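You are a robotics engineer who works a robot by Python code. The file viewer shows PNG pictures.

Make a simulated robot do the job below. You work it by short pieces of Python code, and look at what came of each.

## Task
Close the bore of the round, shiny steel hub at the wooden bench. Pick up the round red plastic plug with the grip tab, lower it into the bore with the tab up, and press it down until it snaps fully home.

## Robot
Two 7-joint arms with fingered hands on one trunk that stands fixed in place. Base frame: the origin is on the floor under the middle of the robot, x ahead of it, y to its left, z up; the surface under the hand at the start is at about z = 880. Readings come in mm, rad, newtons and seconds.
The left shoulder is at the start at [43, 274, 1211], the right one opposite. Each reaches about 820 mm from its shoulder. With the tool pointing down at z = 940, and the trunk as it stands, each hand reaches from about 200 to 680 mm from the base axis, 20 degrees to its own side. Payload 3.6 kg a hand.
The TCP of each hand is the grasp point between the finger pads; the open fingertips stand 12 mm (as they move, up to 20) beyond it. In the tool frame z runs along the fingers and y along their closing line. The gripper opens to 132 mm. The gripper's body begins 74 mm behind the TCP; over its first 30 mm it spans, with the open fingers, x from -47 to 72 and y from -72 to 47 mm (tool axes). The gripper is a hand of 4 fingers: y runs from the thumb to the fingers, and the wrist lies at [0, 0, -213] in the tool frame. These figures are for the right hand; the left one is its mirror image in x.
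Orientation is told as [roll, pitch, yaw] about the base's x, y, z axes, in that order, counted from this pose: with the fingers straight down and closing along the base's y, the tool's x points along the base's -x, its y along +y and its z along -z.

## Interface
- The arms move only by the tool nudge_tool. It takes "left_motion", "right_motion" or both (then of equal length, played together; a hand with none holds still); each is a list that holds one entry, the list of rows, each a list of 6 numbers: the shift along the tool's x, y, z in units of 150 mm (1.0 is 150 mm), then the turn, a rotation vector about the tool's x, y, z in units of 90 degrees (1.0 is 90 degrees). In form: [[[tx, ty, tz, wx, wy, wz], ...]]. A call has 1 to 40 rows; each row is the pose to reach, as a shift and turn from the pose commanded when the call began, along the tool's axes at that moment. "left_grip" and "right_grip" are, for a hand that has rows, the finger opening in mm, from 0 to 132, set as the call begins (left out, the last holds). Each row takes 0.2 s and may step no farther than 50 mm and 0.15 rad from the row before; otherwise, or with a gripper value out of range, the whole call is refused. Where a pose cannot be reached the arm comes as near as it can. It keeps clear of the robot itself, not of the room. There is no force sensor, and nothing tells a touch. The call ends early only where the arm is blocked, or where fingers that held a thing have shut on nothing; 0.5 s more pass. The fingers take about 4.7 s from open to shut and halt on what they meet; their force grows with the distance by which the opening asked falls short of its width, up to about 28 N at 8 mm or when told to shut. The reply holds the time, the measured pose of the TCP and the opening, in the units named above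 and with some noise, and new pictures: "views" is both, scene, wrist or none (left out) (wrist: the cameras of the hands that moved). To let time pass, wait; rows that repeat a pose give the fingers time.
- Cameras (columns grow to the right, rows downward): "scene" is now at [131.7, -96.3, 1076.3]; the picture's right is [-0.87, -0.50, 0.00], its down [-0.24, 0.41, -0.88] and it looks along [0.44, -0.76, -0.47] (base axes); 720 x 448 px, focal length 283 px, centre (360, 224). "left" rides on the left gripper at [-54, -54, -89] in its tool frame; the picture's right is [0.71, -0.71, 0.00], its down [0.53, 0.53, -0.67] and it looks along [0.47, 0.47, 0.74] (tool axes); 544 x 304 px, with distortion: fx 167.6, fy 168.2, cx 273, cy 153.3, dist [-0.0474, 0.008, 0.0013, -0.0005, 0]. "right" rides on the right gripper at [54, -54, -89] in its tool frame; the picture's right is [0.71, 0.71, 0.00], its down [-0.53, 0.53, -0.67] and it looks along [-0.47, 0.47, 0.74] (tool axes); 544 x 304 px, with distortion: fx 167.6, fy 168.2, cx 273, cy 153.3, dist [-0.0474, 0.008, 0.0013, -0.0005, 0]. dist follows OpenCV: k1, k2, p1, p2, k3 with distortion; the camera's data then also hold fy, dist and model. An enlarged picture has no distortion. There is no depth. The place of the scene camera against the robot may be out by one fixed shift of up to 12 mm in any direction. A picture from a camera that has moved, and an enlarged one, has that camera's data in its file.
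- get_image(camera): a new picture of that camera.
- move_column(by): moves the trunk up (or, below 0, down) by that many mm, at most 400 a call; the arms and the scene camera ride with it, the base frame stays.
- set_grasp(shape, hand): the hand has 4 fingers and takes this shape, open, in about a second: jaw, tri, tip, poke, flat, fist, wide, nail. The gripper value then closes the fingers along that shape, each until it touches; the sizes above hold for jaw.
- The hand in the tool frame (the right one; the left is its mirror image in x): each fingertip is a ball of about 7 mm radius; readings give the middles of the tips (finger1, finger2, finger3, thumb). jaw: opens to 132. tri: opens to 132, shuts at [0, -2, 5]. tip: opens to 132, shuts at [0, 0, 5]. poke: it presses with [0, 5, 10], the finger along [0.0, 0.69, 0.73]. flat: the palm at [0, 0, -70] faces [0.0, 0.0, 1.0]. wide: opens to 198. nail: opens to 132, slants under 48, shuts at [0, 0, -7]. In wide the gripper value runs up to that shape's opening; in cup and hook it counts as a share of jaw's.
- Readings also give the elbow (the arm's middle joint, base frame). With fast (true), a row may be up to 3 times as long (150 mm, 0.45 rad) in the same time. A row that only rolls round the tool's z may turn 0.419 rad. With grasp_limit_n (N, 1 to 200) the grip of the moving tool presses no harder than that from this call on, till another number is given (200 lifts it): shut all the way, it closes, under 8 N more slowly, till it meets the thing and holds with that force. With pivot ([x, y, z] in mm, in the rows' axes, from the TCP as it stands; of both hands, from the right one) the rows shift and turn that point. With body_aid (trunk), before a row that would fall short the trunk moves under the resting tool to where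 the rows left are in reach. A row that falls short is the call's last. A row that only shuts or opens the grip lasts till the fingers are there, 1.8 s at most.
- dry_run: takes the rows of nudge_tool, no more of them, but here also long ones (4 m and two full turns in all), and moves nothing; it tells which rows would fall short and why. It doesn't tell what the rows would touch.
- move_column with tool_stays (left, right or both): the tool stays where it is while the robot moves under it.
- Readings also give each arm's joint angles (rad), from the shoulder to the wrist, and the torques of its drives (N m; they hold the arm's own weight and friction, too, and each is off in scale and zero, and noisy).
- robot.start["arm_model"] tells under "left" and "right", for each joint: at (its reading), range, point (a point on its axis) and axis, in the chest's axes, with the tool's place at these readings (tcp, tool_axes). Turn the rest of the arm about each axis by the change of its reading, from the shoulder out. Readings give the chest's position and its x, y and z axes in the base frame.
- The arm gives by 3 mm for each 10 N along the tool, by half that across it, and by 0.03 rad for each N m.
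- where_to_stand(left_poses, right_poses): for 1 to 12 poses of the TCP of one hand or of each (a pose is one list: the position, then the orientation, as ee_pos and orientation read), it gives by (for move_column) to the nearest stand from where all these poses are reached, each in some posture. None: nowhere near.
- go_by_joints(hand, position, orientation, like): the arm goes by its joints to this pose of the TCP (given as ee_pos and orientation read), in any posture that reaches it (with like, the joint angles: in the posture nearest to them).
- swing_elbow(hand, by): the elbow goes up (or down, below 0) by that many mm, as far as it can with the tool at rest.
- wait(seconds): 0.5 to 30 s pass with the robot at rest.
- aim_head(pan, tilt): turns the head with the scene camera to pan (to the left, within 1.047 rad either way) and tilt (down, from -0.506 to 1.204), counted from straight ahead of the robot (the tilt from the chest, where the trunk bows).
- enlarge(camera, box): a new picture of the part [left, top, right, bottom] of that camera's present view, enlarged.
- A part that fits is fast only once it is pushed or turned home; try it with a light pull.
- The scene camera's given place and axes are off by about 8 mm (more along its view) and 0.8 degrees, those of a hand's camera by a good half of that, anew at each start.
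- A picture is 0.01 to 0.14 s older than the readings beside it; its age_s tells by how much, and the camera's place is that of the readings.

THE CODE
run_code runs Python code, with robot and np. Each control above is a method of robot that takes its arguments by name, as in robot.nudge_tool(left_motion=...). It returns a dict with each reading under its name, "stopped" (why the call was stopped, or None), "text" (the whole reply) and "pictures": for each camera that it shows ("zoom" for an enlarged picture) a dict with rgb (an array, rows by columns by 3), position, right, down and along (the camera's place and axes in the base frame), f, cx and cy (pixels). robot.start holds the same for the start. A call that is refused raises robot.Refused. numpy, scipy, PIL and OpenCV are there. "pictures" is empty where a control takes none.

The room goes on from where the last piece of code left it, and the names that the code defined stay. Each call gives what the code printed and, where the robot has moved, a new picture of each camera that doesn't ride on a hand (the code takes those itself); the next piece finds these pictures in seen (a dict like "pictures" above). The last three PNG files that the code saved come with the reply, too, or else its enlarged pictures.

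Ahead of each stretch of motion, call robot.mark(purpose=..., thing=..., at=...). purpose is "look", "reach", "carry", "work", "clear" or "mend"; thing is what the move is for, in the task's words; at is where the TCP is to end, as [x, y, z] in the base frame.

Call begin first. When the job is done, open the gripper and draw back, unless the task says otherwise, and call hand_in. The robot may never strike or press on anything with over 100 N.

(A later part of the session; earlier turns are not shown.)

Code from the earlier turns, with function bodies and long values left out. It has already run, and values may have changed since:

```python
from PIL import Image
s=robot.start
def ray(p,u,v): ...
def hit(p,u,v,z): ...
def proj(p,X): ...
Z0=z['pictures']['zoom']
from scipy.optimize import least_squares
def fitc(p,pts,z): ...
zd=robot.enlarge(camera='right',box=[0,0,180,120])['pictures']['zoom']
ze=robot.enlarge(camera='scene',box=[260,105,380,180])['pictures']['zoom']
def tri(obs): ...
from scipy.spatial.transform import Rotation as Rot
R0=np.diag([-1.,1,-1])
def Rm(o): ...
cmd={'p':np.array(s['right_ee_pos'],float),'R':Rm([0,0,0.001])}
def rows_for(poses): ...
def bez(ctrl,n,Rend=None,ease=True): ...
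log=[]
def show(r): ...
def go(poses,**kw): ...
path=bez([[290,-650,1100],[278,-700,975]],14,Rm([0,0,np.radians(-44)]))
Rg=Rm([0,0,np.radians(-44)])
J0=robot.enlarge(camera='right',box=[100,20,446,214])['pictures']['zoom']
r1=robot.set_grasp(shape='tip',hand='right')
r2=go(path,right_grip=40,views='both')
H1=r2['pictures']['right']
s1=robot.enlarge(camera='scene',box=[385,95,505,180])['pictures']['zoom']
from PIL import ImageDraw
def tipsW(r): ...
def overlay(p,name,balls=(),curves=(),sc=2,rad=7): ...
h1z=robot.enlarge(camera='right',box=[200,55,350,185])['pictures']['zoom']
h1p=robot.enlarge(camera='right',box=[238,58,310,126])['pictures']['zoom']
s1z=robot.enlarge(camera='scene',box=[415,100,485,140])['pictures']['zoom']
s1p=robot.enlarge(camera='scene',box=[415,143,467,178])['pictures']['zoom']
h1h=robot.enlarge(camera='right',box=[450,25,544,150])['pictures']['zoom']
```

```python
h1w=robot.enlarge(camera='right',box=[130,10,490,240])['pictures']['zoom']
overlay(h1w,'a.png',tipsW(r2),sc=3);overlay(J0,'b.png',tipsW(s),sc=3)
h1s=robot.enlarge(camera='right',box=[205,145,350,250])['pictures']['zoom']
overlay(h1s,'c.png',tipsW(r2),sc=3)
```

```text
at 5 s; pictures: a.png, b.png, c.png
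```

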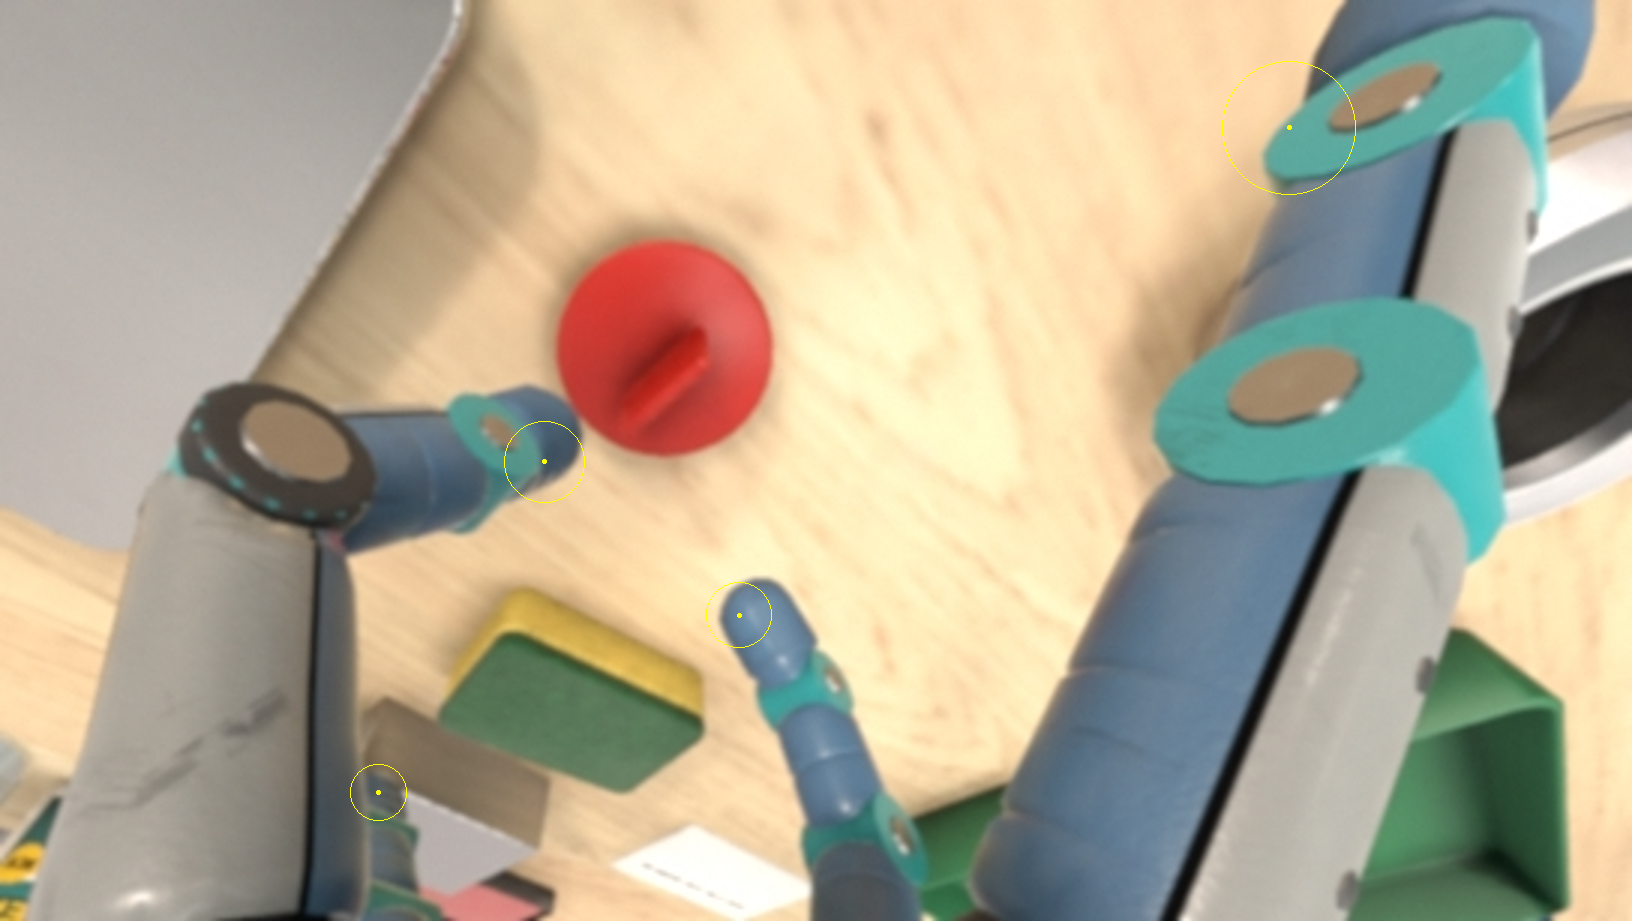

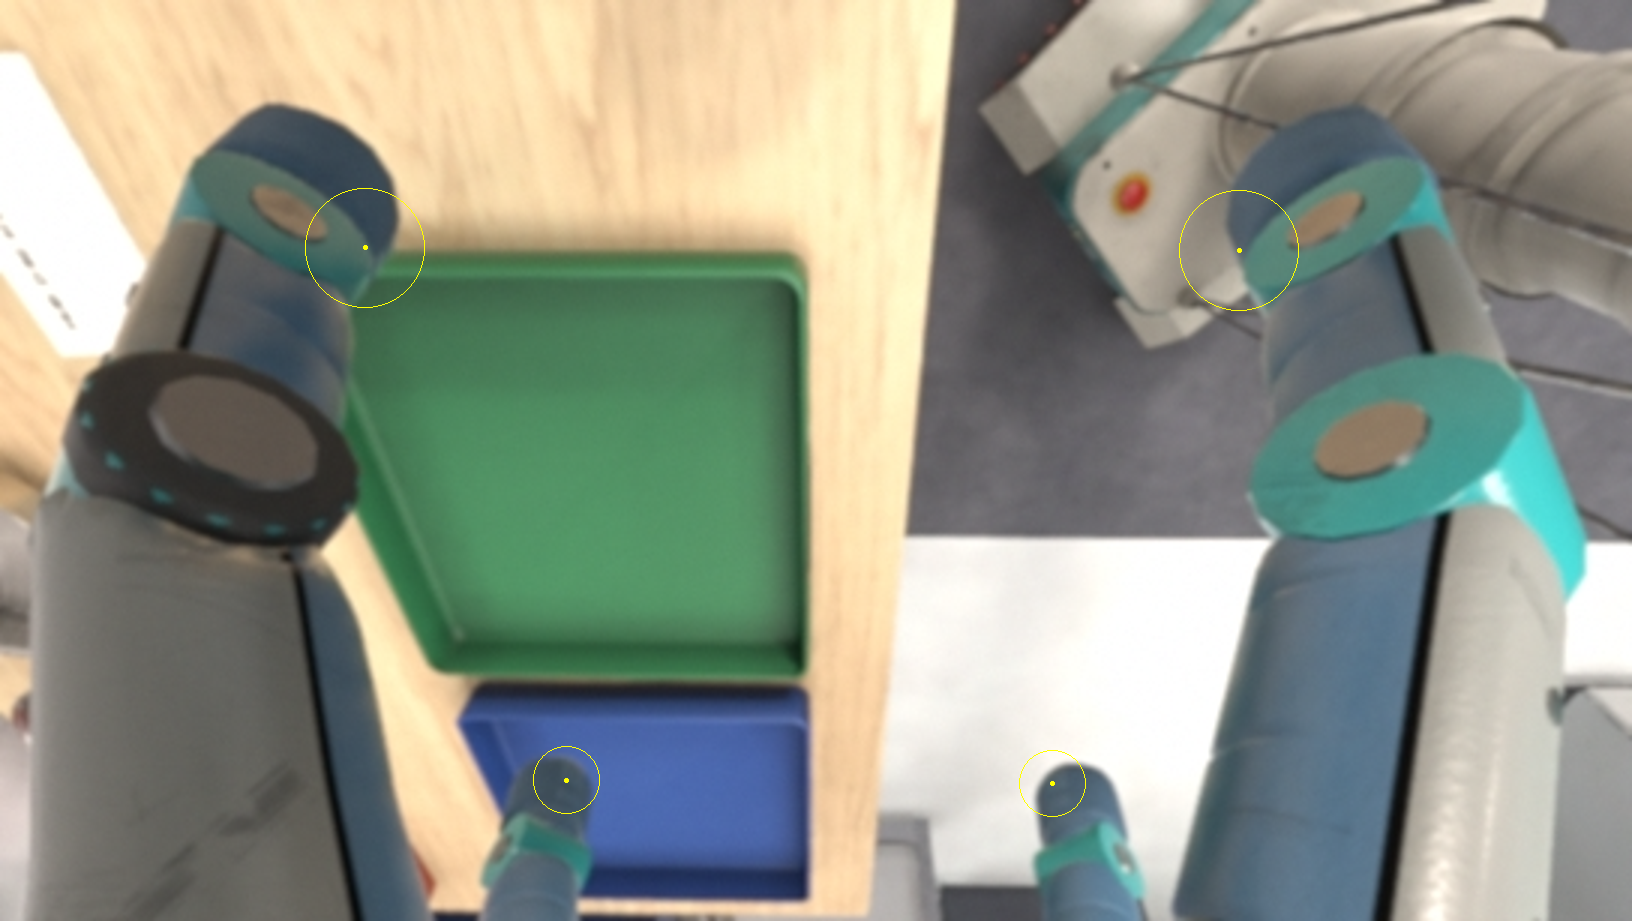

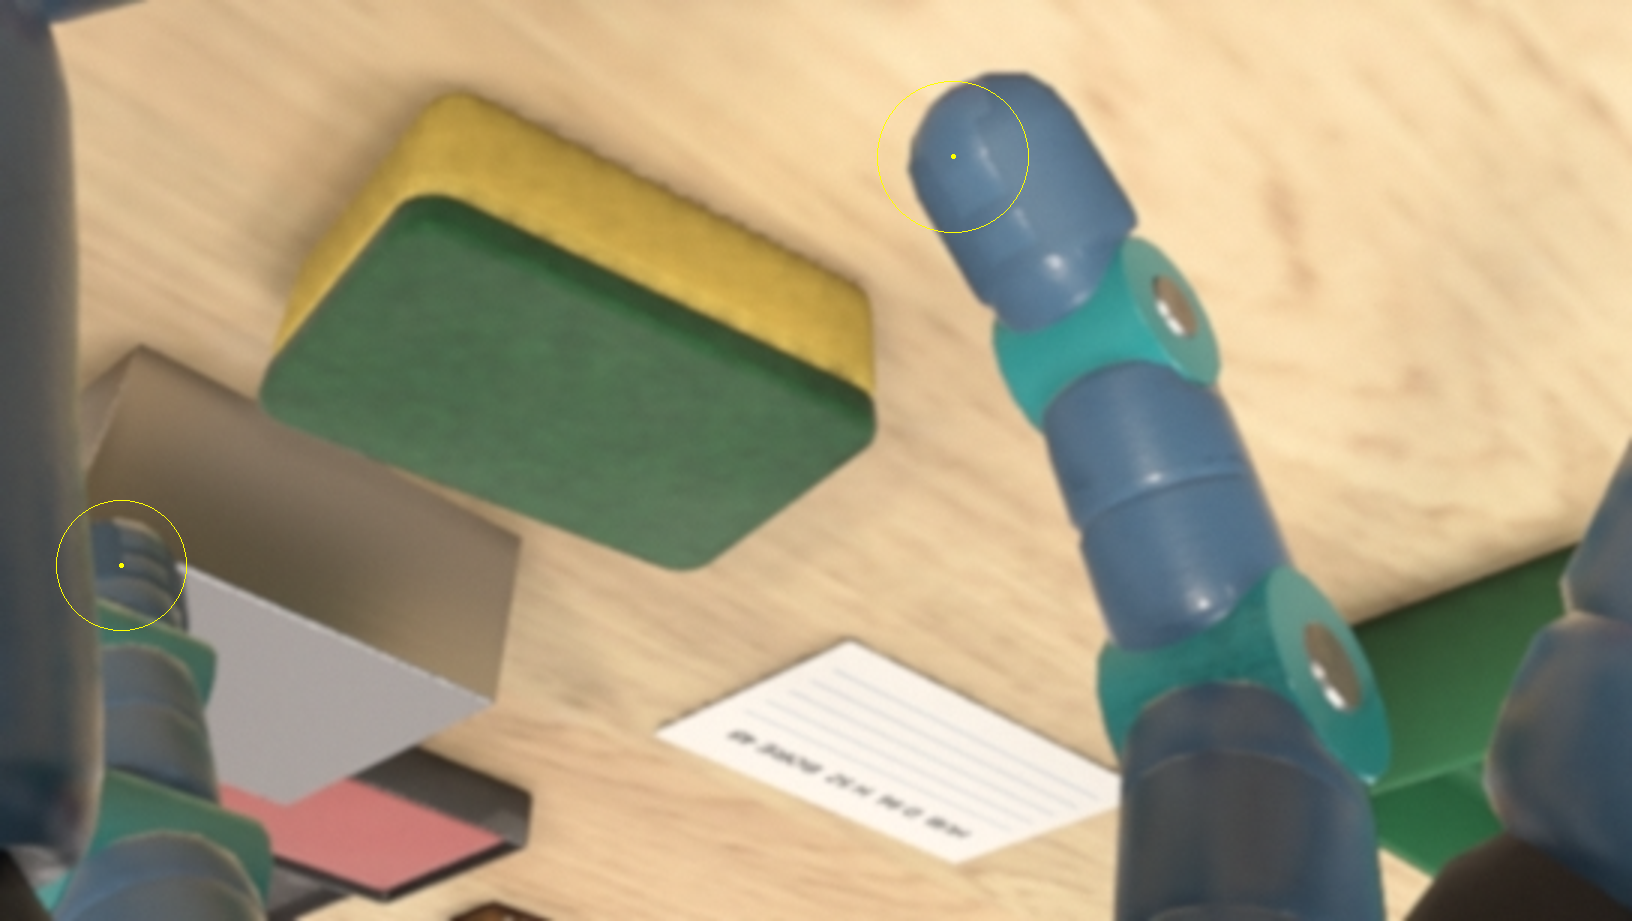

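```python
s1h=robot.enlarge(camera='scene',box=[378,155,458,215])['pictures']['zoom']
overlay(s1h,'a.png');overlay(s1p,'b.png');overlay(h1h,'c.png',sc=3)
```

```text
at 5 s; pictures: a.png, b.png, c.png
```

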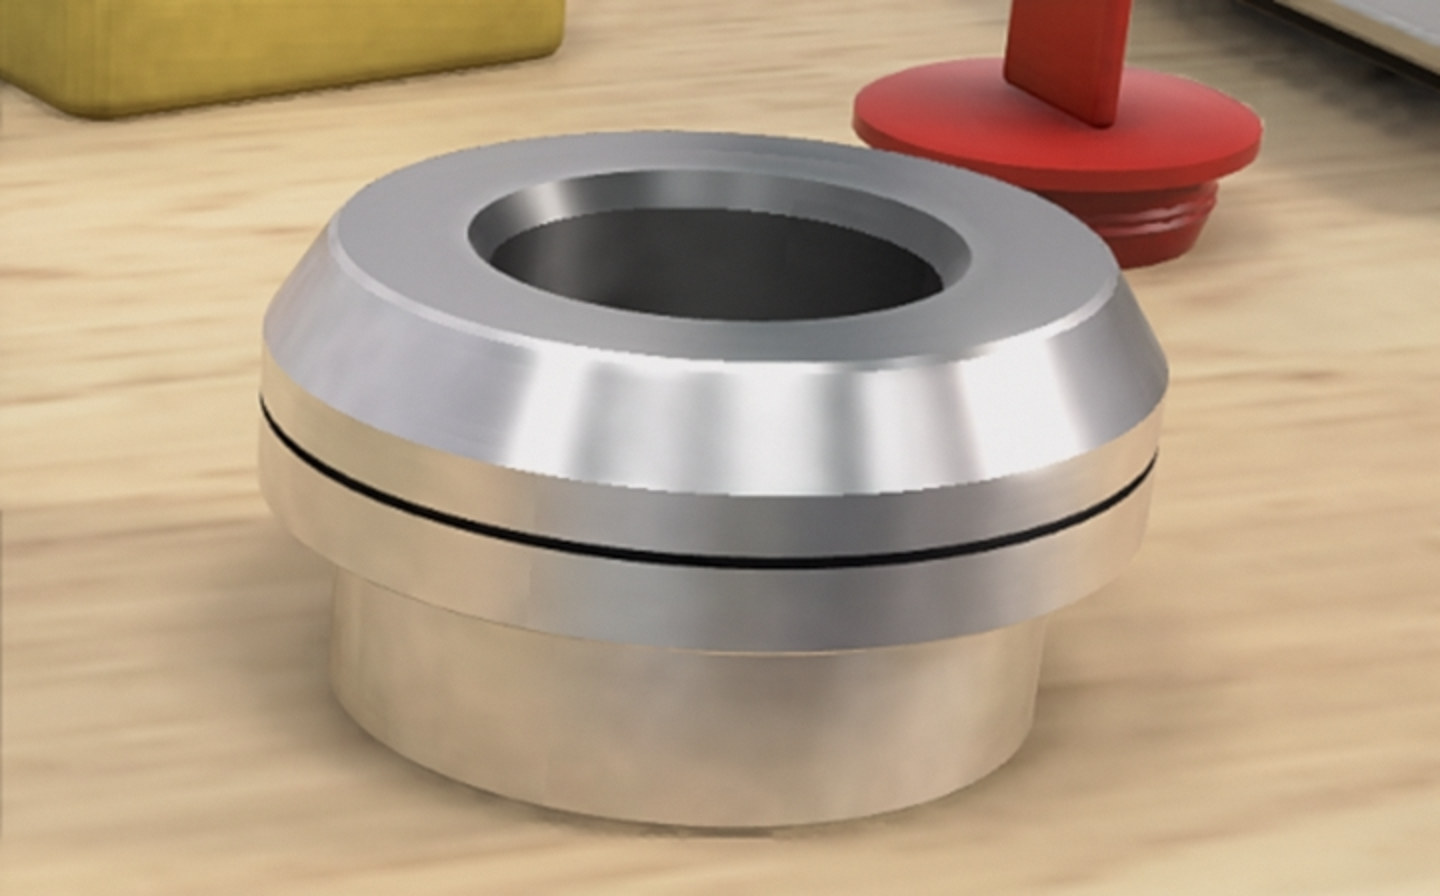

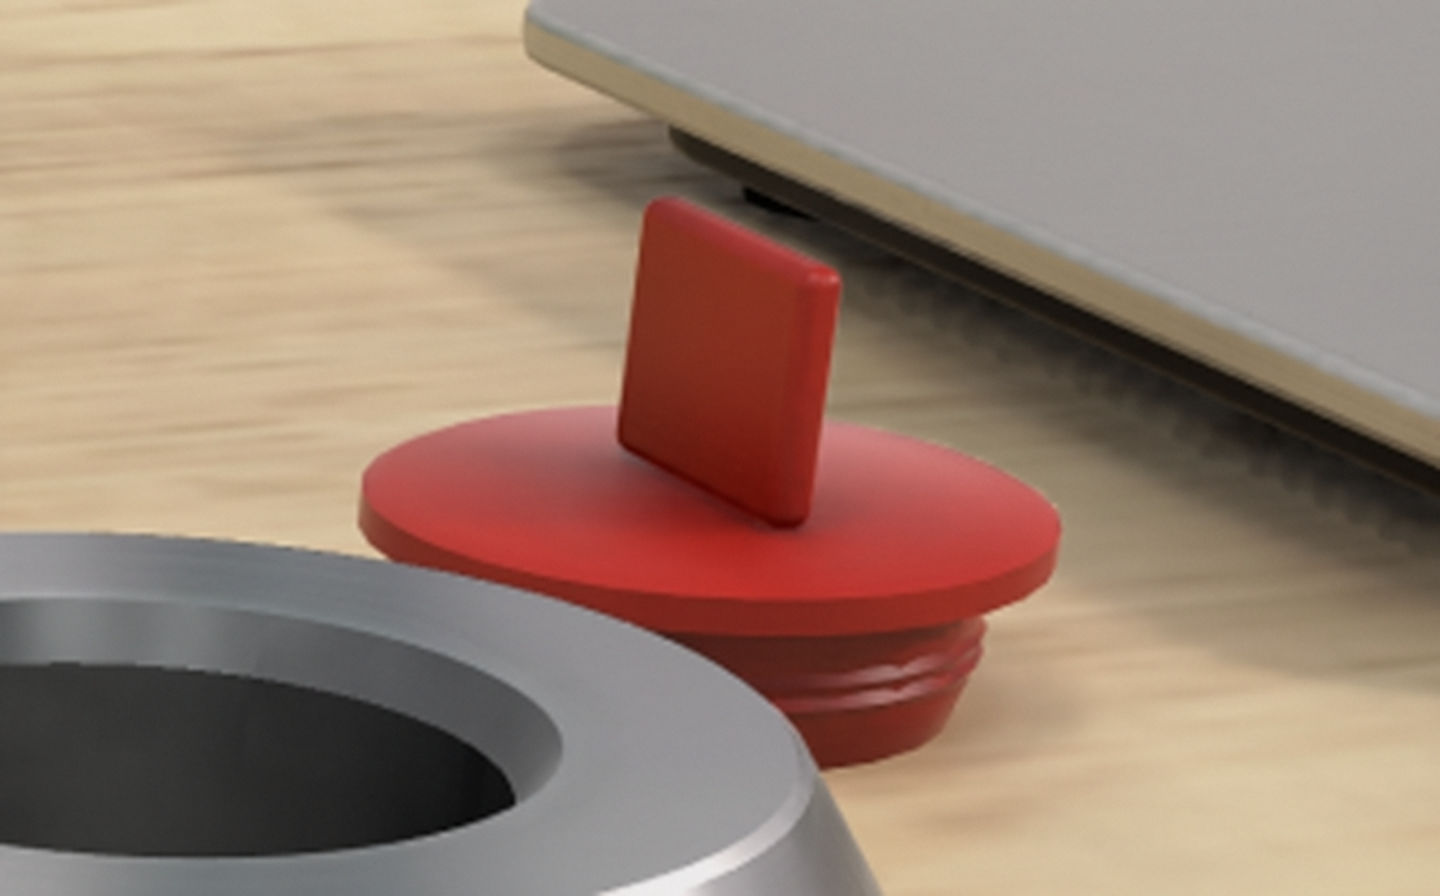

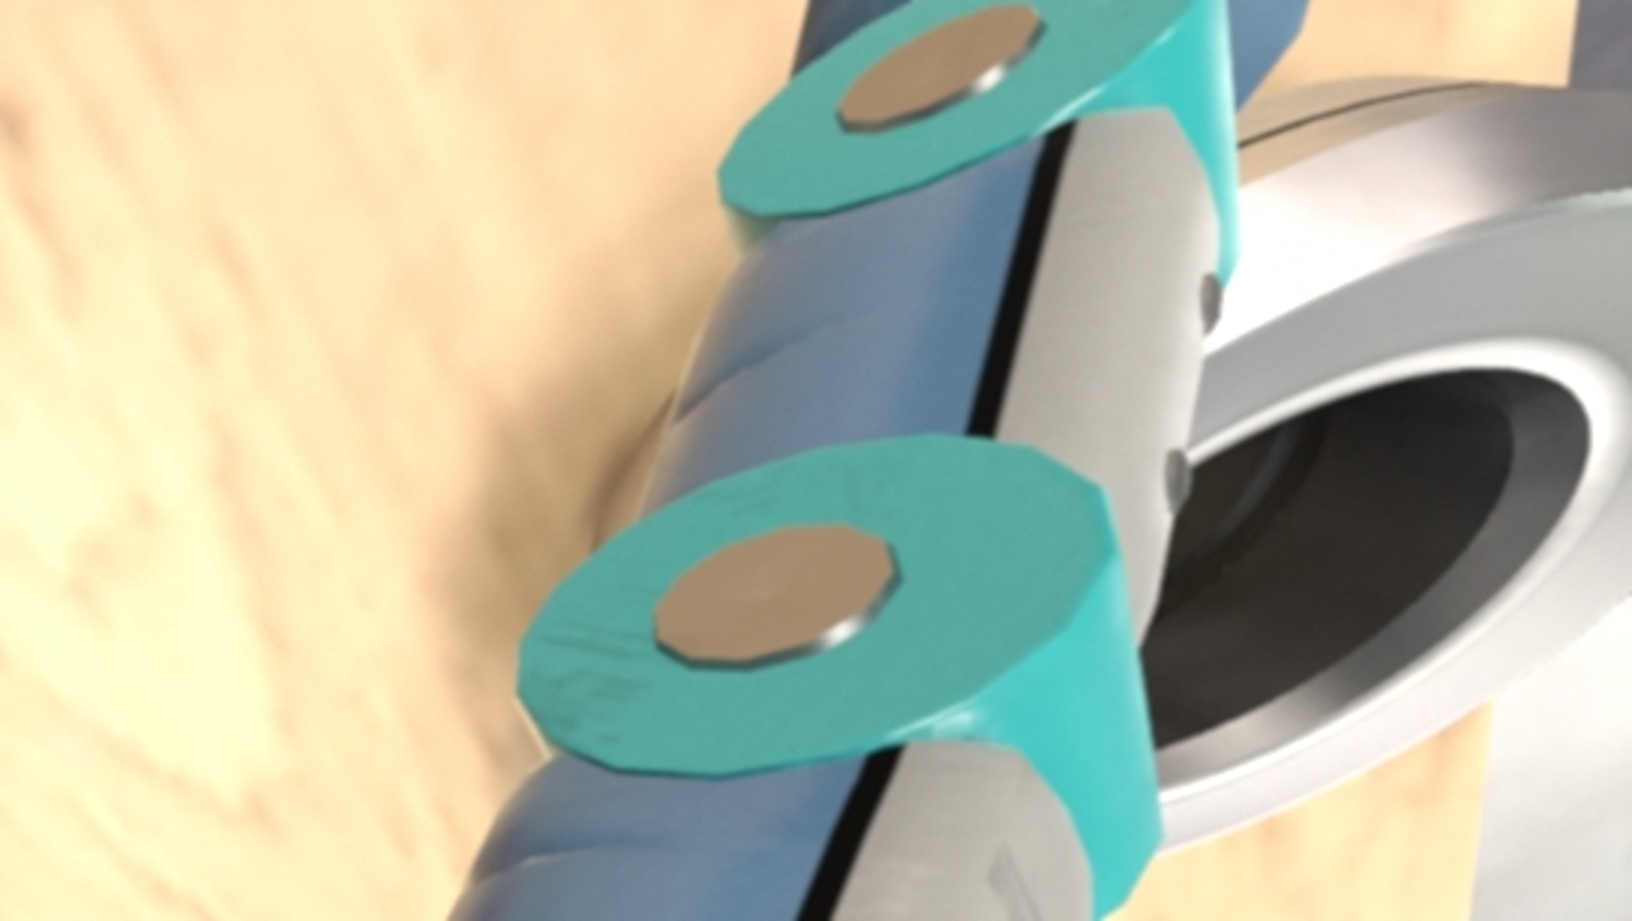

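```python
TH=np.linspace(0,2*np.pi,181)
def circ(c,z,r): return np.c_[c[0]+r*np.cos(TH),c[1]+r*np.sin(TH),np.full_like(TH,z)]
CT=np.array([[0.70711,0.70711,0],[-0.5261,0.5261,-0.6682],[-0.4725,0.4725,0.7440]]).T # camera axes in tool
CP=np.array([54.,-54,-89])
def Rc(p): return np.array([p['right'],p['down'],p['along']]).T
def ishand(p): return np.linalg.norm(np.array(p['position'])[:2]-[131,-96])>50
def fix(p,V):
    k='h' if ishand(p) else 's'
    R=Rc(p); q=dict(p); R2=R@Rot.from_rotvec(V[k+'w']).as_matrix()
    q['position']=np.array(p['position'])+R@V[k+'t']; q['right'],q['down'],q['along']=R2.T
    return q
def toolpose(p):
    R=Rc(p)@CT.T; return np.array(p['position'])-R@CP,R
def T2W(p,X):
    o,R=toolpose(p); return o+np.array(X)@R.T
print(toolpose(h1w)[0],toolpose(J0)[0])
def px(pts,sc): return np.atleast_2d(np.array(pts,float))/sc-(0.5 if sc>1 else 0)
def cres(p,C,pts):
    U=proj(p,C); out=[]
    for q in pts:
        i=np.argmin(((0.5*(U[1:]+U[:-1])-q)**2).sum(1)); t=U[i+1]-U[i]; t/=np.linalg.norm(t)
        out.append(t[0]*(q-U[i])[1]-t[1]*(q-U[i])[0])
    return np.array(out)
V0=dict(ht=[0,0,0],hw=[0,0,0],st=[0,0,0],sw=[0,0,0],wd=[8.],wm=[10.],do=[75,-10],mo=[70,-35],d4=[35,-10],m4=[45,-35],dx=[90,-25],mx=[80,-50],
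        zt=[880.],A=[600,-720],B=[547,-670],Cc=[660,-650],K=[450,-750],Kh=[40.],hub=[269,-522],hr=[26.5,39,48,41.5,24],hz=[48.,32,40.],plug=[278,-700],fr=[29.],fz=[17.],ft=[3.],tz=[40.],ta=[-0.77],tl=[12.],br=[20.])
def pack(V): return np.concatenate([np.array(V[k],float) for k in V])
def unpack(x,V0):
    V={};i=0
    for k in V0: n=len(V0[k]);V[k]=x[i:i+n];i+=n
    return V
def resid(V):
    R={}
    def P(n,p,X,uv,sc,sig): R[n]=((proj(fix(p,V),X)-px(uv,sc))/sig).ravel()
    def Cc(n,p,C,uv,sc,sig): R[n]=cres(fix(p,V),C,px(uv,sc))/sig
    R['pr']=np.r_[V['ht']/[2.5,2.5,3.5],V['hw']/0.005,V['st']/[7,7,9],V['sw']/0.009]
    wd=V['wd'][0];wm=V['wm'][0];zt=V['zt'][0]
    def cap(f,k,w):
        a,b=V[k]
        return {'t':[w,-a,b],'2':[w,a,b],'1':[a,-w,b],'3':[-a,-w,b]}[f]
    P('c1',h1w,T2W(h1w,[cap('t','d4',wd),cap('2','d4',wd),cap('2','m4',wm),cap('1','dx',wd),cap('1','mx',wm)]),[(498,431),(836,681),(903,833),(1385,95),(1294,385)],3,0.8)
    P('c2',J0,T2W(J0,[cap('t','do',wd),cap('1','do',wd),cap('1','mo',wm),cap('2','do',wd),cap('3','do',wd)]),[(289,211),(1326,219),(1371,438),(1125,857),(499,850)],3,1.0)
    P('c3',s1z,T2W(h1w,[cap('2','d4',wd),cap('2','m4',wm),cap('t','d4',wd),cap('1','dx',-wd),cap('1','mx',-wm)]),[(301,483),(247,186),(984,406),(1109,395),(1013,104)],2,2.5)
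    L=[np.linalg.norm(V[k]-t) for k,t in (('do',[72.5,5]),('d4',[26.5,5]),('dx',[95.3,-9]))]
    M=[np.linalg.norm(V['d'+k]-V['m'+k]) for k in 'o4x']
    R['link']=np.r_[np.diff(L),np.diff(M)]/0.6
    R['tipz']=(proj(fix(s1z,V),T2W(h1w,[[0,26.5,12],[0,-26.5,12],[95.3,0,-2]]))[:,1]-px([(0,692),(0,654),(0,668)],2)[:,1])/6
    A=[*V['A'],zt];B=[*V['B'],zt];C=[*V['Cc'],zt];K0=[*V['K'],zt];K1=[*V['K'],zt+V['Kh'][0]]
    P('p1',zd,[A,B,C],[(181,79),(272,75),(293,237)],1,2.5)
    P('p2',ze,[A,B,K0,K1],[(383,263),(415,304),(591,278),(590,191)],1,2)
    P('p3',h1s,[A,B,C,K0,K1],[(655,736),(850,640),(957,864),(521,540),(492,703)],3,1.5)
    hr=V['hr'];hz=V['hz'];h=V['hub']
    Cc('h1',s1h,circ(h,zt+52,hr[0]),[(468,232),(500,196),(580,174),(680,169),(800,181),(900,206),(960,238),(972,258),(945,290),(860,315),(760,321),(640,311),(540,287),(490,262)],2,1.5)
    Cc('h2',s1h,circ(h,zt,hr[1]),[(331,690),(370,735),(450,778),(560,810),(720,828),(850,817),(950,791),(1010,755)],2,2)
    Cc('h3',s1h,circ(h,zt+hz[1],48),[(261,400),(300,453),(400,505),(550,546),(780,565),(950,552),(1080,517),(1140,479),(1158,452)],2,1.5)
    Cc('h4',s1h,circ(h,zt+hz[0],24),[(492,258),(540,224),(620,208),(720,208),(820,222),(900,246),(942,282)],2,1.5)
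    Cc('h5',h1h,circ(h,zt+hz[0],24),[(1490,390),(1513,440),(1490,520),(1420,600),(1300,685),(1180,738)],3,2)
    Cc('h6',h1h,circ(h,zt+52,hr[0]),[(1200,462),(1300,412),(1400,378),(1480,367),(1560,385),(1590,440),(1560,520),(1480,605),(1350,705),(1200,778)],3,2)
    pl=V['plug'];fr=V['fr'][0];fz=zt+V['fz'][0]
    Cc('f1',s1p,circ(pl,fz,fr),[(362,482),(400,443),(480,416),(590,406),(850,426),(960,457),(1040,497),(1061,528),(1020,568),(920,594),(790,601),(640,590),(500,562),(400,523)],2,2)
    Cc('f2',s1p,circ(pl,fz-V['ft'][0],fr),[(359,520),(390,558),(680,632),(800,636),(930,626),(1020,601),(1056,568)],2,2)
    Cc('f3',h1p,circ(pl,fz,fr),[(288,312),(801,310),(545,568),(700,518),(770,430),(400,522),(305,405),(630,553)],2,1)
    Cc('f4',h1p,circ(pl,fz-V['ft'][0],fr),[(545,54),(440,76),(650,77)],2,1)
    Cc('f5',s1p,circ(pl,zt,V['br'][0]),[(825,768),(880,759),(925,744)],2,2)
    e=np.array([np.cos(V['ta'][0]),np.sin(V['ta'][0])])*V['tl'][0];tz=zt+V['tz'][0]
    TT=[[*(pl+e),tz],[*(pl-e),tz]]
    P('t1',s1p,TT,[(666,219),(818,287)],2,2)
    P('t2',h1p,TT,[(458,503),(630,345)],2,1)
    return R
def solve(fn,V0):
    o=least_squares(lambda x:np.concatenate(list(fn(unpack(x,V0)).values())),pack(V0),x_scale='jac',loss='soft_l1',f_scale=2)
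    V=unpack(o.x,V0);S=unpack(np.sqrt(np.diag(np.linalg.pinv(o.jac.T@o.jac))),V0)
    return V,S
V,S=solve(resid,V0)
for k in V: print(k,V[k].round(3),S[k].round(3))
for k,v in resid(V).items(): print(k,v.round(1))
```

```text
[ 276.8367896 -698.5201118  977.6975778] [ 348.3246227 -400.8086276 1193.6660697]
code10:72: RuntimeWarning: invalid value encountered in sqrt
  V=unpack(o.x,V0);S=unpack(np.sqrt(np.diag(np.linalg.pinv(o.jac.T@o.jac))),V0)
ht [1.73  1.834 7.208] [0.337 0.606 0.863]
hw [ 0.009 -0.01  -0.006] [0.002 0.003 0.002]
st [ -0.34   10.052 -12.704] [1.765 1.677 1.942]
sw [ 0.001 -0.001  0.004] [0.002 0.003 0.002]
wd [7.453] [0.239]
wm [7.881] [0.324]
do [ 70.645 -12.924] [0.503 0.831]
mo [ 60.269 -40.007] [0.461 0.871]
d4 [37.038 -9.817] [0.453 0.929]
m4 [ 48.506 -35.549] [0.552 0.848]
dx [ 86.085 -24.75 ] [0.571 0.815]
mx [ 66.928 -46.066] [0.481 0.826]
zt [882.03] [0.824]
A [ 610.784 -726.587] [1.812 1.559]
B [ 555.552 -674.772] [1.484 1.296]
Cc [ 698.412 -632.952] [3.561 1.752]
K [ 513.411 -754.057] [1.307 1.125]
Kh [38.279] [0.801]
hub [ 261.751 -507.914] [0.548 1.296]
hr [  26.339   37.716  233.937 -523.536 -414.477] [0.162 0.414 0.      nan   nan]
hz [ 48.273  34.17  255.982] [0.175 0.237 0.   ]
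plug [ 273.936 -697.945] [0.42  0.264]
fr [28.877] [0.124]
fz [16.559] [0.359]
ft [3.121] [0.205]
tz [37.753] [0.39]
ta [-0.773] [0.011]
tl [12.294] [0.155]
br [22.867] [0.813]
pr [ 0.7  0.7  2.1  1.8 -2.  -1.2 -0.   1.4 -1.4  0.1 -0.1  0.5]
c1 [-0.4 -4.1 -3.2 -0.1 -0.7  1.1  0.4  0.6  0.2 -0. ]
c2 [ 0.9  1.4  0.2 -1.1 -0.2 -0.5  0.8  0.7 -0.   1.2]
c3 [ 3.5 -3.5 -0.8 -0.5 -0.1  5.1 -0.7  0.5 -0.6  0.6]
link [ 0.3  0.1 -1.4  0.8]
tipz [-1.  -0.2  1.7]
p1 [-0.2  0.9 -0.2  0.9 -0.   1. ]
p2 [-0.2  0.5  0.1  0.1 -0.1 -0.9  0.2 -0.3]
p3 [-0.6 -1.4 -0.3 -0.9 -0.3 -1.2 -0.2  0.1  0.5 -0.2]
h1 [ 0.2  0.2  0.2 -0.3 -1.2 -1.5 -0.6  0.6  0.4  0.4  0.2 -0.2 -0.2 -0.3]
h2 [ 2.1  0.2 -0.8 -1.1 -1.  -1.5 -0.8  1. ]
h3 [-0.1  0.1  0.1  0.6  0.  -0.3 -0.5 -0.2  0.4]
h4 [-0.8 -0.   0.4 -0.1 -0.4  0.   0. ]
h5 [ 1.  -0.2  0.5  0.4  0.  -0.6]
h6 [ 0.5  0.3  0.3  0.  -0.5 -0.2  0.1 -0.4  0.4  0.9]
f1 [ 0.2 -0.2  0.9  0.8  0.3 -0.6 -0.7  0.1  0.3  0.6  0.4 -0.  -0.5 -0.6]
f2 [ 0.  -0.   0.1 -0.1 -0.1  0.   0.4]
f3 [-0.4  0.4  0.2  1.1 -1.  -0.8 -0.4  0.1]
f4 [0.1 0.1 0.1]
f5 [ 0.1  0.  -0.1]
t1 [ 0.1 -0.5  0.1  0.2]
t2 [ 0.7 -0.3  0.6 -0.1]
at 5 s; pictures: none, as the robot has not moved
```

```python
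g=robot.get_image(camera='right');print(g.keys())
print({k:g[k] for k in g if k not in('pictures','text')})
for rr,p in ((s,J0),(r2,h1w)):
    R=Rm(rr['right_orientation']);print(R.T@(p['position']-rr['right_ee_pos']),(R.T@Rc(p)).round(4))
```

```text
dict_keys(['stopped', 'text', 'taken', 'pictures'])
{'stopped': None, 'taken': ''}
[ 54.29556461 -52.80202189 -89.69859613] [[ 7.068e-01 -5.255e-01 -4.735e-01]
 [ 7.074e-01  5.258e-01  4.724e-01]
 [ 7.000e-04 -6.689e-01  7.434e-01]]
[ 55.0357048  -52.46806286 -89.75251293] [[ 7.090e-01 -5.253e-01 -4.705e-01]
 [ 7.053e-01  5.275e-01  4.736e-01]
 [-6.000e-04 -6.677e-01  7.445e-01]]
at 5 s; pictures: none, as the robot has not moved
```

```python
CP=np.array([54.4,-53.5,-89.4])
V0.update(wt=[8.],to=[71,-13],t4=[37,-10],e0=[0,0,0],e1=[0,0,0]);V0['hr']=[26.3,38];V0['hz']=[48.,34]
def resid2(V):
    R=resid(V)
    def P(n,p,X,uv,sc,sig): R[n]=((proj(fix(p,V),X)-px(uv,sc))/sig).ravel()
    wd=V['wd'][0];wm=V['wm'][0];wt=V['wt'][0]
    def cap(f,k,w):
        a,b=V[k]
        return {'t':[w,-a,b],'2':[w,a,b],'1':[a,-w,b],'3':[-a,-w,b]}[f]
    P('c1',h1w,T2W(h1w,[cap('t','t4',wt),cap('2','d4',wd),cap('2','m4',wm),cap('1','dx',wd),cap('1','mx',wm)]),[(498,431),(836,681),(903,833),(1385,95),(1294,385)],3,0.8)
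    P('c2',J0,T2W(J0,[cap('t','to',wt),cap('1','do',wd),cap('1','mo',wm),cap('2','do',wd),cap('3','do',wd)]),[(289,211),(1326,219),(1371,438),(1125,857),(499,850)],3,1.0)
    P('c3',s1z,V['e1']+T2W(h1w,[cap('2','d4',wd),cap('2','m4',wm),cap('t','t4',wt),cap('1','dx',-wd),cap('1','mx',-wm)]),[(301,483),(247,186),(984,406),(1109,395),(1013,104)],2,2.0)
    R['th']=np.array([np.linalg.norm(V['to']-[72.5,5])-np.linalg.norm(V['t4']-[26.5,5])])/0.6
    R['e']=np.r_[V['e0'],V['e1']]/0.3
    return R
V,S=solve(resid2,V0)
for k in V: print(k,V[k].round(3),S[k].round(3))
for k,v in resid2(V).items(): print(k,v.round(1))
overlay(fix(h1w,V),'a.png',T2W(h1w,r2['right_fingertips']),sc=3);overlay(fix(J0,V),'b.png',T2W(J0,s['right_fingertips']),sc=3);overlay(fix(s1z,V),'c.png',T2W(h1w,r2['right_fingertips']))
```

```text
ht [0.19  2.675 7.869] [0.427 0.617 0.904]
hw [ 0.011 -0.004 -0.01 ] [0.002 0.003 0.002]
st [  1.136  13.552 -14.39 ] [1.951 1.704 1.961]
sw [ 0.004 -0.004 -0.002] [0.002 0.003 0.002]
wd [7.352] [0.238]
wm [7.648] [0.283]
do [ 69.526 -13.682] [0.525 0.817]
mo [ 59.259 -40.503] [0.475 0.86 ]
d4 [39.96  -8.355] [0.465 0.84 ]
m4 [ 49.264 -35.457] [0.492 0.846]
dx [ 85.358 -24.938] [0.586 0.807]
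mx [ 65.968 -46.386] [0.498 0.824]
zt [880.895] [0.804]
A [ 612.741 -724.848] [1.872 1.593]
B [ 557.157 -673.363] [1.535 1.333]
Cc [ 699.451 -630.445] [3.479 1.832]
K [ 515.263 -753.162] [1.403 1.15 ]
Kh [38.546] [0.794]
hub [ 261.579 -507.494] [0.636 1.343]
hr [26.621 38.203] [0.178 0.411]
hz [57.041 33.76 ] [0.281 0.241]
plug [ 274.839 -698.599] [0.505 0.286]
fr [28.982] [0.131]
fz [17.023] [0.352]
ft [3.182] [0.205]
tz [38.338] [0.387]
ta [-0.767] [0.012]
tl [12.315] [0.16]
br [22.277] [0.75]
wt [6.827] [0.536]
to [ 70.123 -14.396] [0.578 0.954]
t4 [ 35.98  -12.517] [0.451 0.865]
e0 [-0. -0. -0.] [0.3 0.3 0.3]
e1 [ 0.072  0.019 -0.053] [0.257 0.299 0.275]
pr [ 0.1  1.1  2.2  2.3 -0.7 -1.9  0.2  1.9 -1.6  0.4 -0.4 -0.2]
c1 [ 0.5 -0.2  0.1 -1.1  0.2  0.   0.2  0.3 -0.1 -0.1]
c2 [-0.3  0.4 -0.1 -0.  -0.  -0.   0.   0.1 -0.1  0.2]
c3 [-0.1 -0.1  0.  -0.2  0.3  0.1 -0.3 -0.   0.4  0.1]
link [ 0.1 -0.3 -0.1  0.4]
tipz [-1.1 -0.   1.6]
p1 [-0.2  0.6 -0.1  0.7 -0.   0.9]
p2 [-0.2  0.8  0.   0.1 -0.  -0.4  0.4  0.1]
p3 [-0.6 -1.1 -0.3 -0.7 -0.3 -1.  -0.3  0.3  0.5  0.1]
h1 [-0.4 -0.5 -0.2 -0.5 -1.4 -1.6 -0.9  0.2  0.4  0.7  0.6  0.3  0.2 -0.1]
h2 [ 1.2  0.1 -0.5 -0.7 -0.6 -1.2 -0.7  0.8]
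h3 [ 0.2  0.3  0.2  0.6 -0.1 -0.5 -0.6 -0.   1.2]
h4 [ 16.8  -0.7 -13.7 -18.  -13.   -0.5  15.6]
h5 [  2.9  -5.6 -13.9 -12.  -10.3  -9.1]
h6 [-0.5 -0.5 -0.5 -0.5 -0.   1.3  1.5  0.7  1.2  1.5]
f1 [ 0.2 -0.2  1.   1.   0.8 -0.2 -0.3  0.3  0.3  0.7  0.7  0.3 -0.2 -0.3]
f2 [-0.   0.1  0.2 -0.  -0.1 -0.1  0.6]
f3 [-0.5  0.5  0.1  1.1 -0.9 -1.1 -0.5 -0. ]
f4 [-0.1 -0.   0. ]
f5 [-0.2 -0.1  0.2]
t1 [ 0.2 -0.4  0.2  0. ]
t2 [ 0.9 -0.4  0.7 -0.3]
th [-0.6]
e [-0.  -0.  -0.   0.2  0.1 -0.2]
at 5 s; pictures: a.png, b.png, c.png
```

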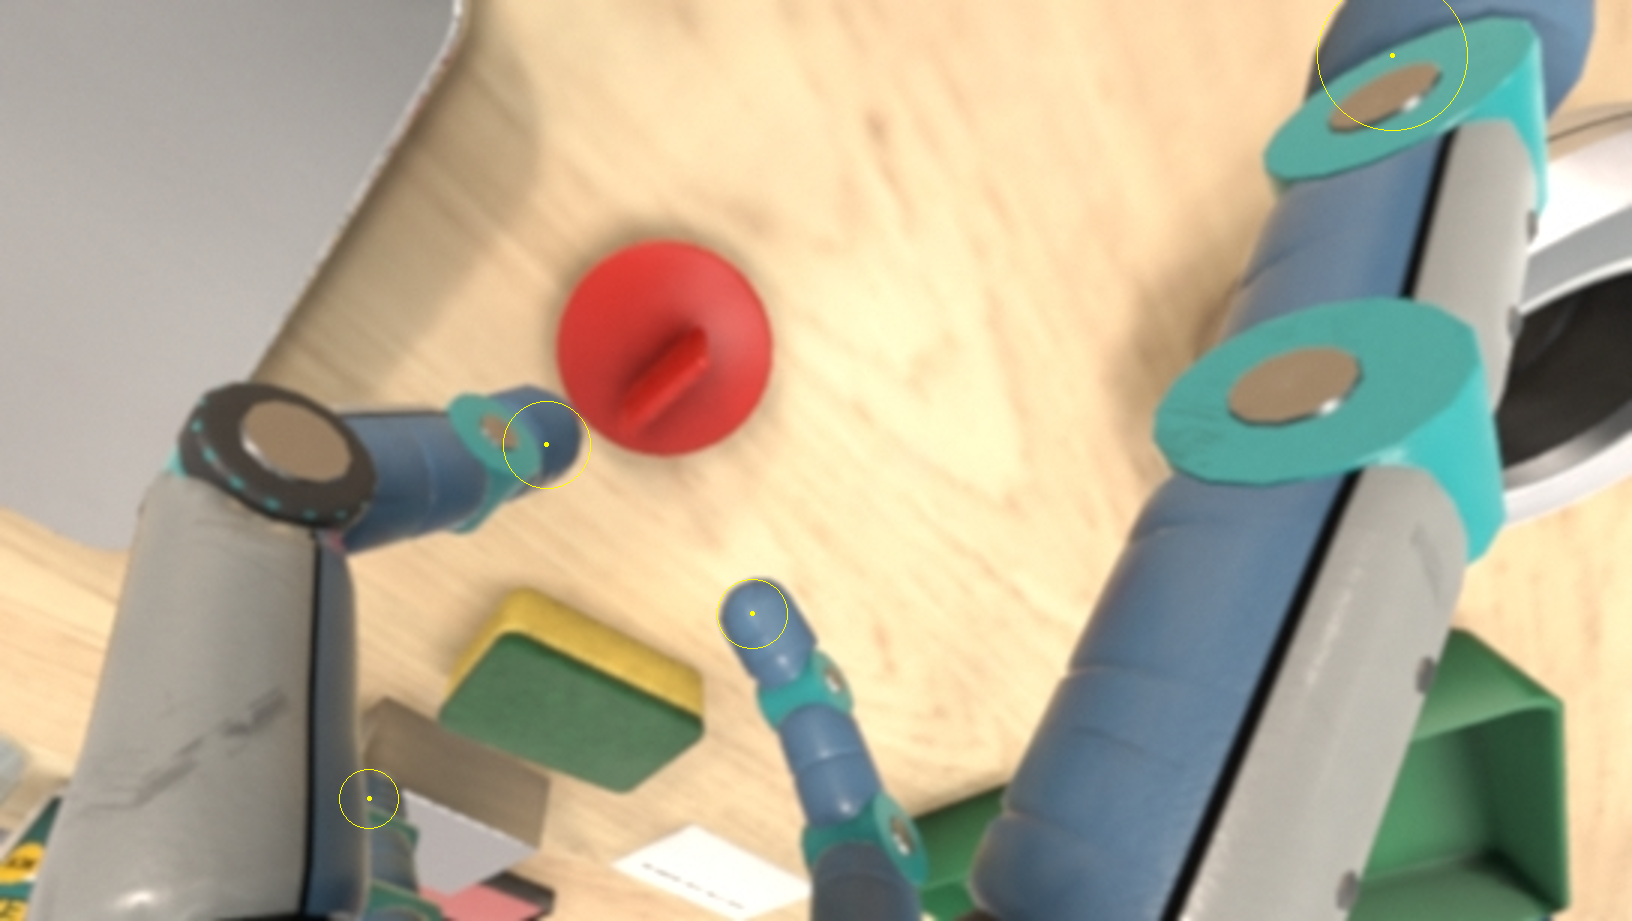

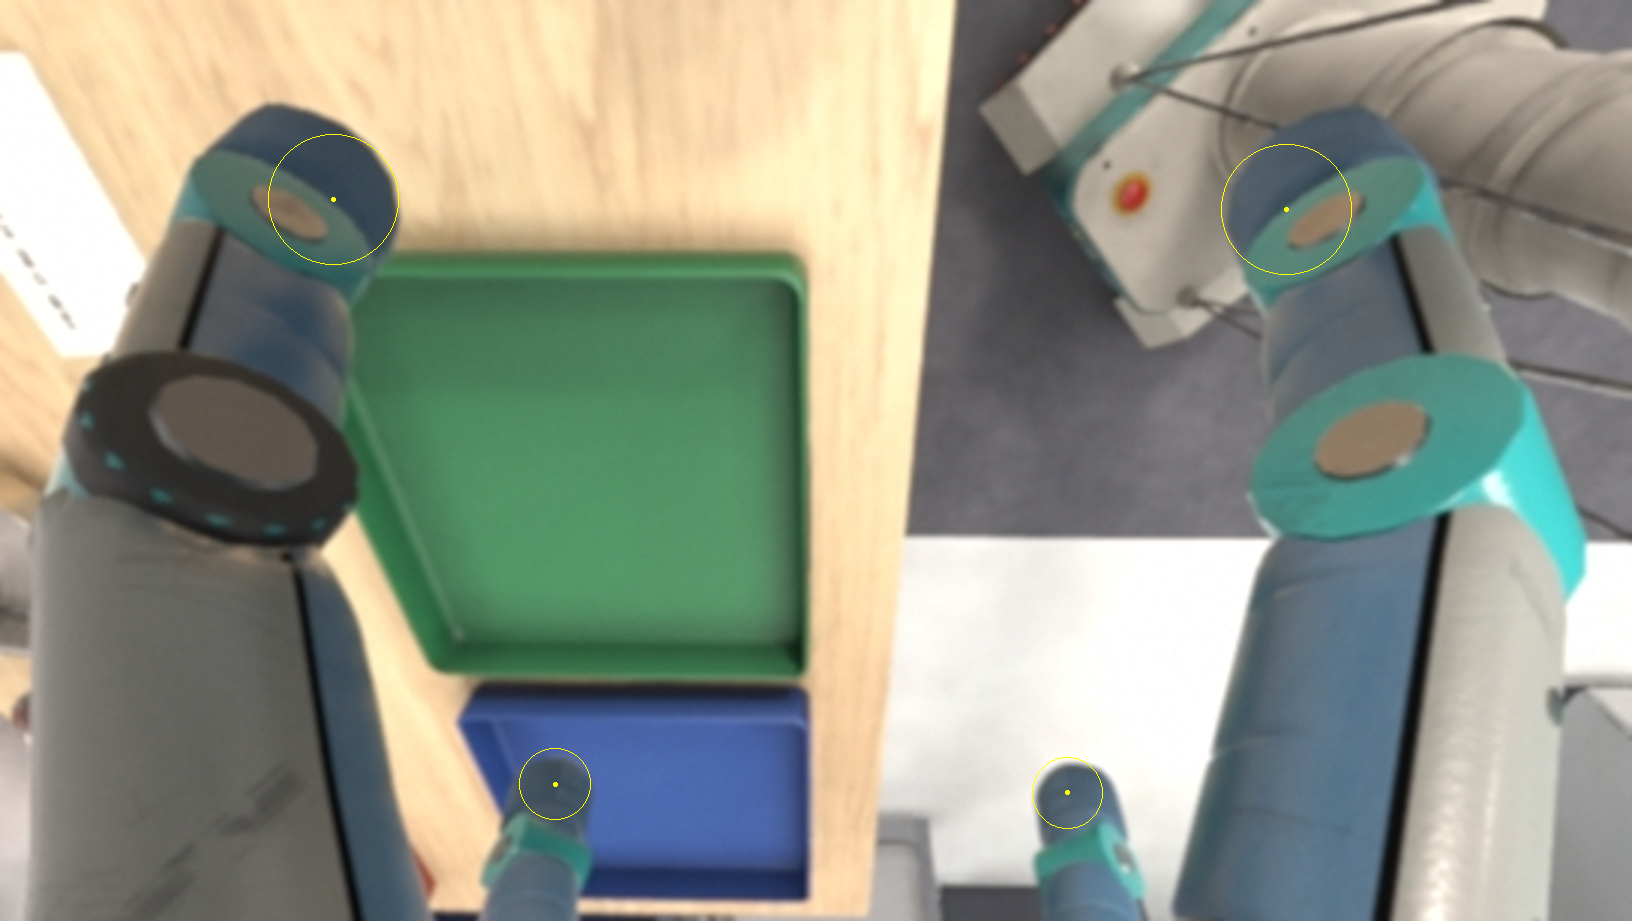

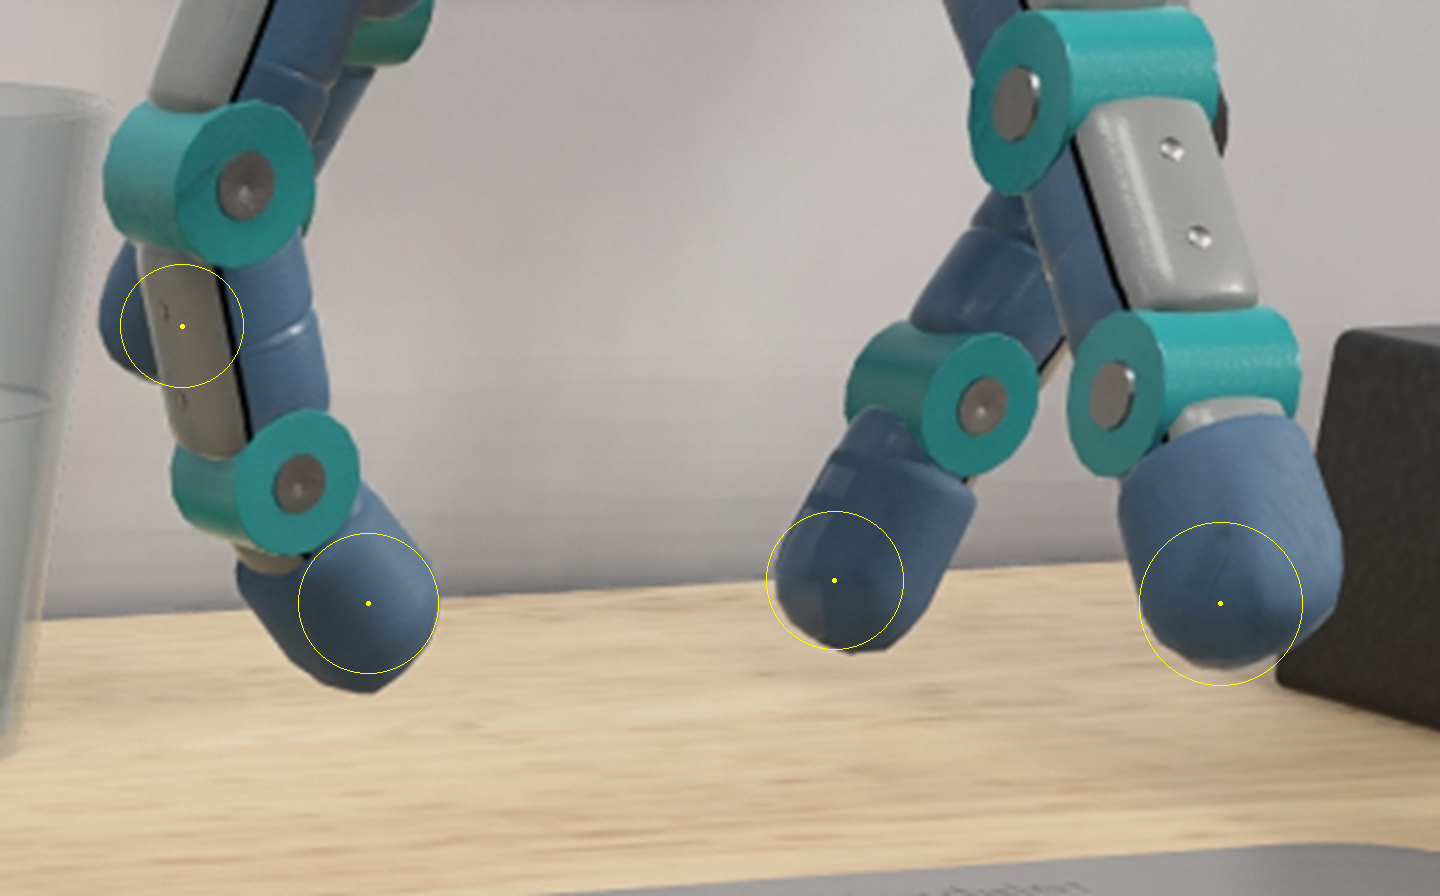

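```python
V['hz']=np.array([48.3,34.]);V,S=solve(resid2,{k:list(v) for k,v in V.items()})
for k in ('ht','hw','st','sw','zt','hub','hr','hz','plug','fr','fz','ft','tz','ta','br'): print(k,V[k].round(3),S[k].round(3))
print('sponge corner',hit(fix(h1s,V),455/3,93/3,V['zt'][0]).round())
now=toolpose(h1w)[0]
tgt=np.array([*V['plug'],V['zt'][0]+V['fz'][0]+16])
print(now,tgt)
assert np.linalg.norm(tgt-[274.6,-698.4,914])<2
robot.mark(purpose='reach',thing='grip tab of the red plug',at=[float(x) for x in tgt.round()])
end=cmd['p']+tgt-now
r3=go(bez([end+[0,0,30],end],7),right_grip=22)
h2=robot.enlarge(camera='right',box=[200,60,350,190])['pictures']['zoom']
s2=robot.enlarge(camera='scene',box=[412,138,470,178])['pictures']['zoom']
fl=circ(V['plug'],V['zt'][0]+V['fz'][0],V['fr'][0])
print(toolpose(h2)[0])
overlay(fix(h2,V),'a.png',T2W(h2,r3['right_fingertips']),[fl],sc=3);overlay(fix(s2,V),'b.png',T2W(h2,r3['right_fingertips']),[fl])
```

```text
ht [0.67  2.458 8.637] [0.434 0.619 0.892]
hw [ 0.011 -0.007 -0.01 ] [0.002 0.003 0.002]
st [  1.6    11.15  -13.021] [1.896 1.678 1.9  ]
sw [ 0.001 -0.004  0.001] [0.002 0.003 0.002]
zt [881.143] [0.809]
hub [ 262.018 -508.691] [0.62  1.311]
hr [26.395 37.924] [0.162 0.408]
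hz [48.321 34.05 ] [0.175 0.232]
plug [ 275.068 -698.713] [0.497 0.285]
fr [28.87] [0.127]
fz [16.781] [0.354]
ft [3.144] [0.205]
tz [38.028] [0.386]
ta [-0.768] [0.011]
br [22.544] [0.775]
sponge corner [ 374. -751.  881.]
[ 276.78070136 -699.15746     977.29673958] [ 275.06758213 -698.71346975  913.9233498 ]
t 6.6 stopped None pos [274.7, -699.0, 913.4] ori [0.003, 0.0, -0.763] w 22.7
 cmd [ 276.3 -699.6  911.6] tips [[92.9, -0.6, -5.9], [0.1, 17.9, 5.0], [-92.6, 0.4, -5.6], [0.5, -18.1, 5.2]]
 q [0.604, 1.909, -1.255, 1.461, -1.089, 0.997, 1.948] tau [4.17, 12.97, 4.17, -2.07, -0.02, 0.03, 0.04] elbow [52.8, -583.5, 1272.7] chest [5.0, -0.7, 1184.5]
[ 275.48869751 -699.95656873  914.1764194 ]
at 7 s; pictures: scene, a.png, b.png
```

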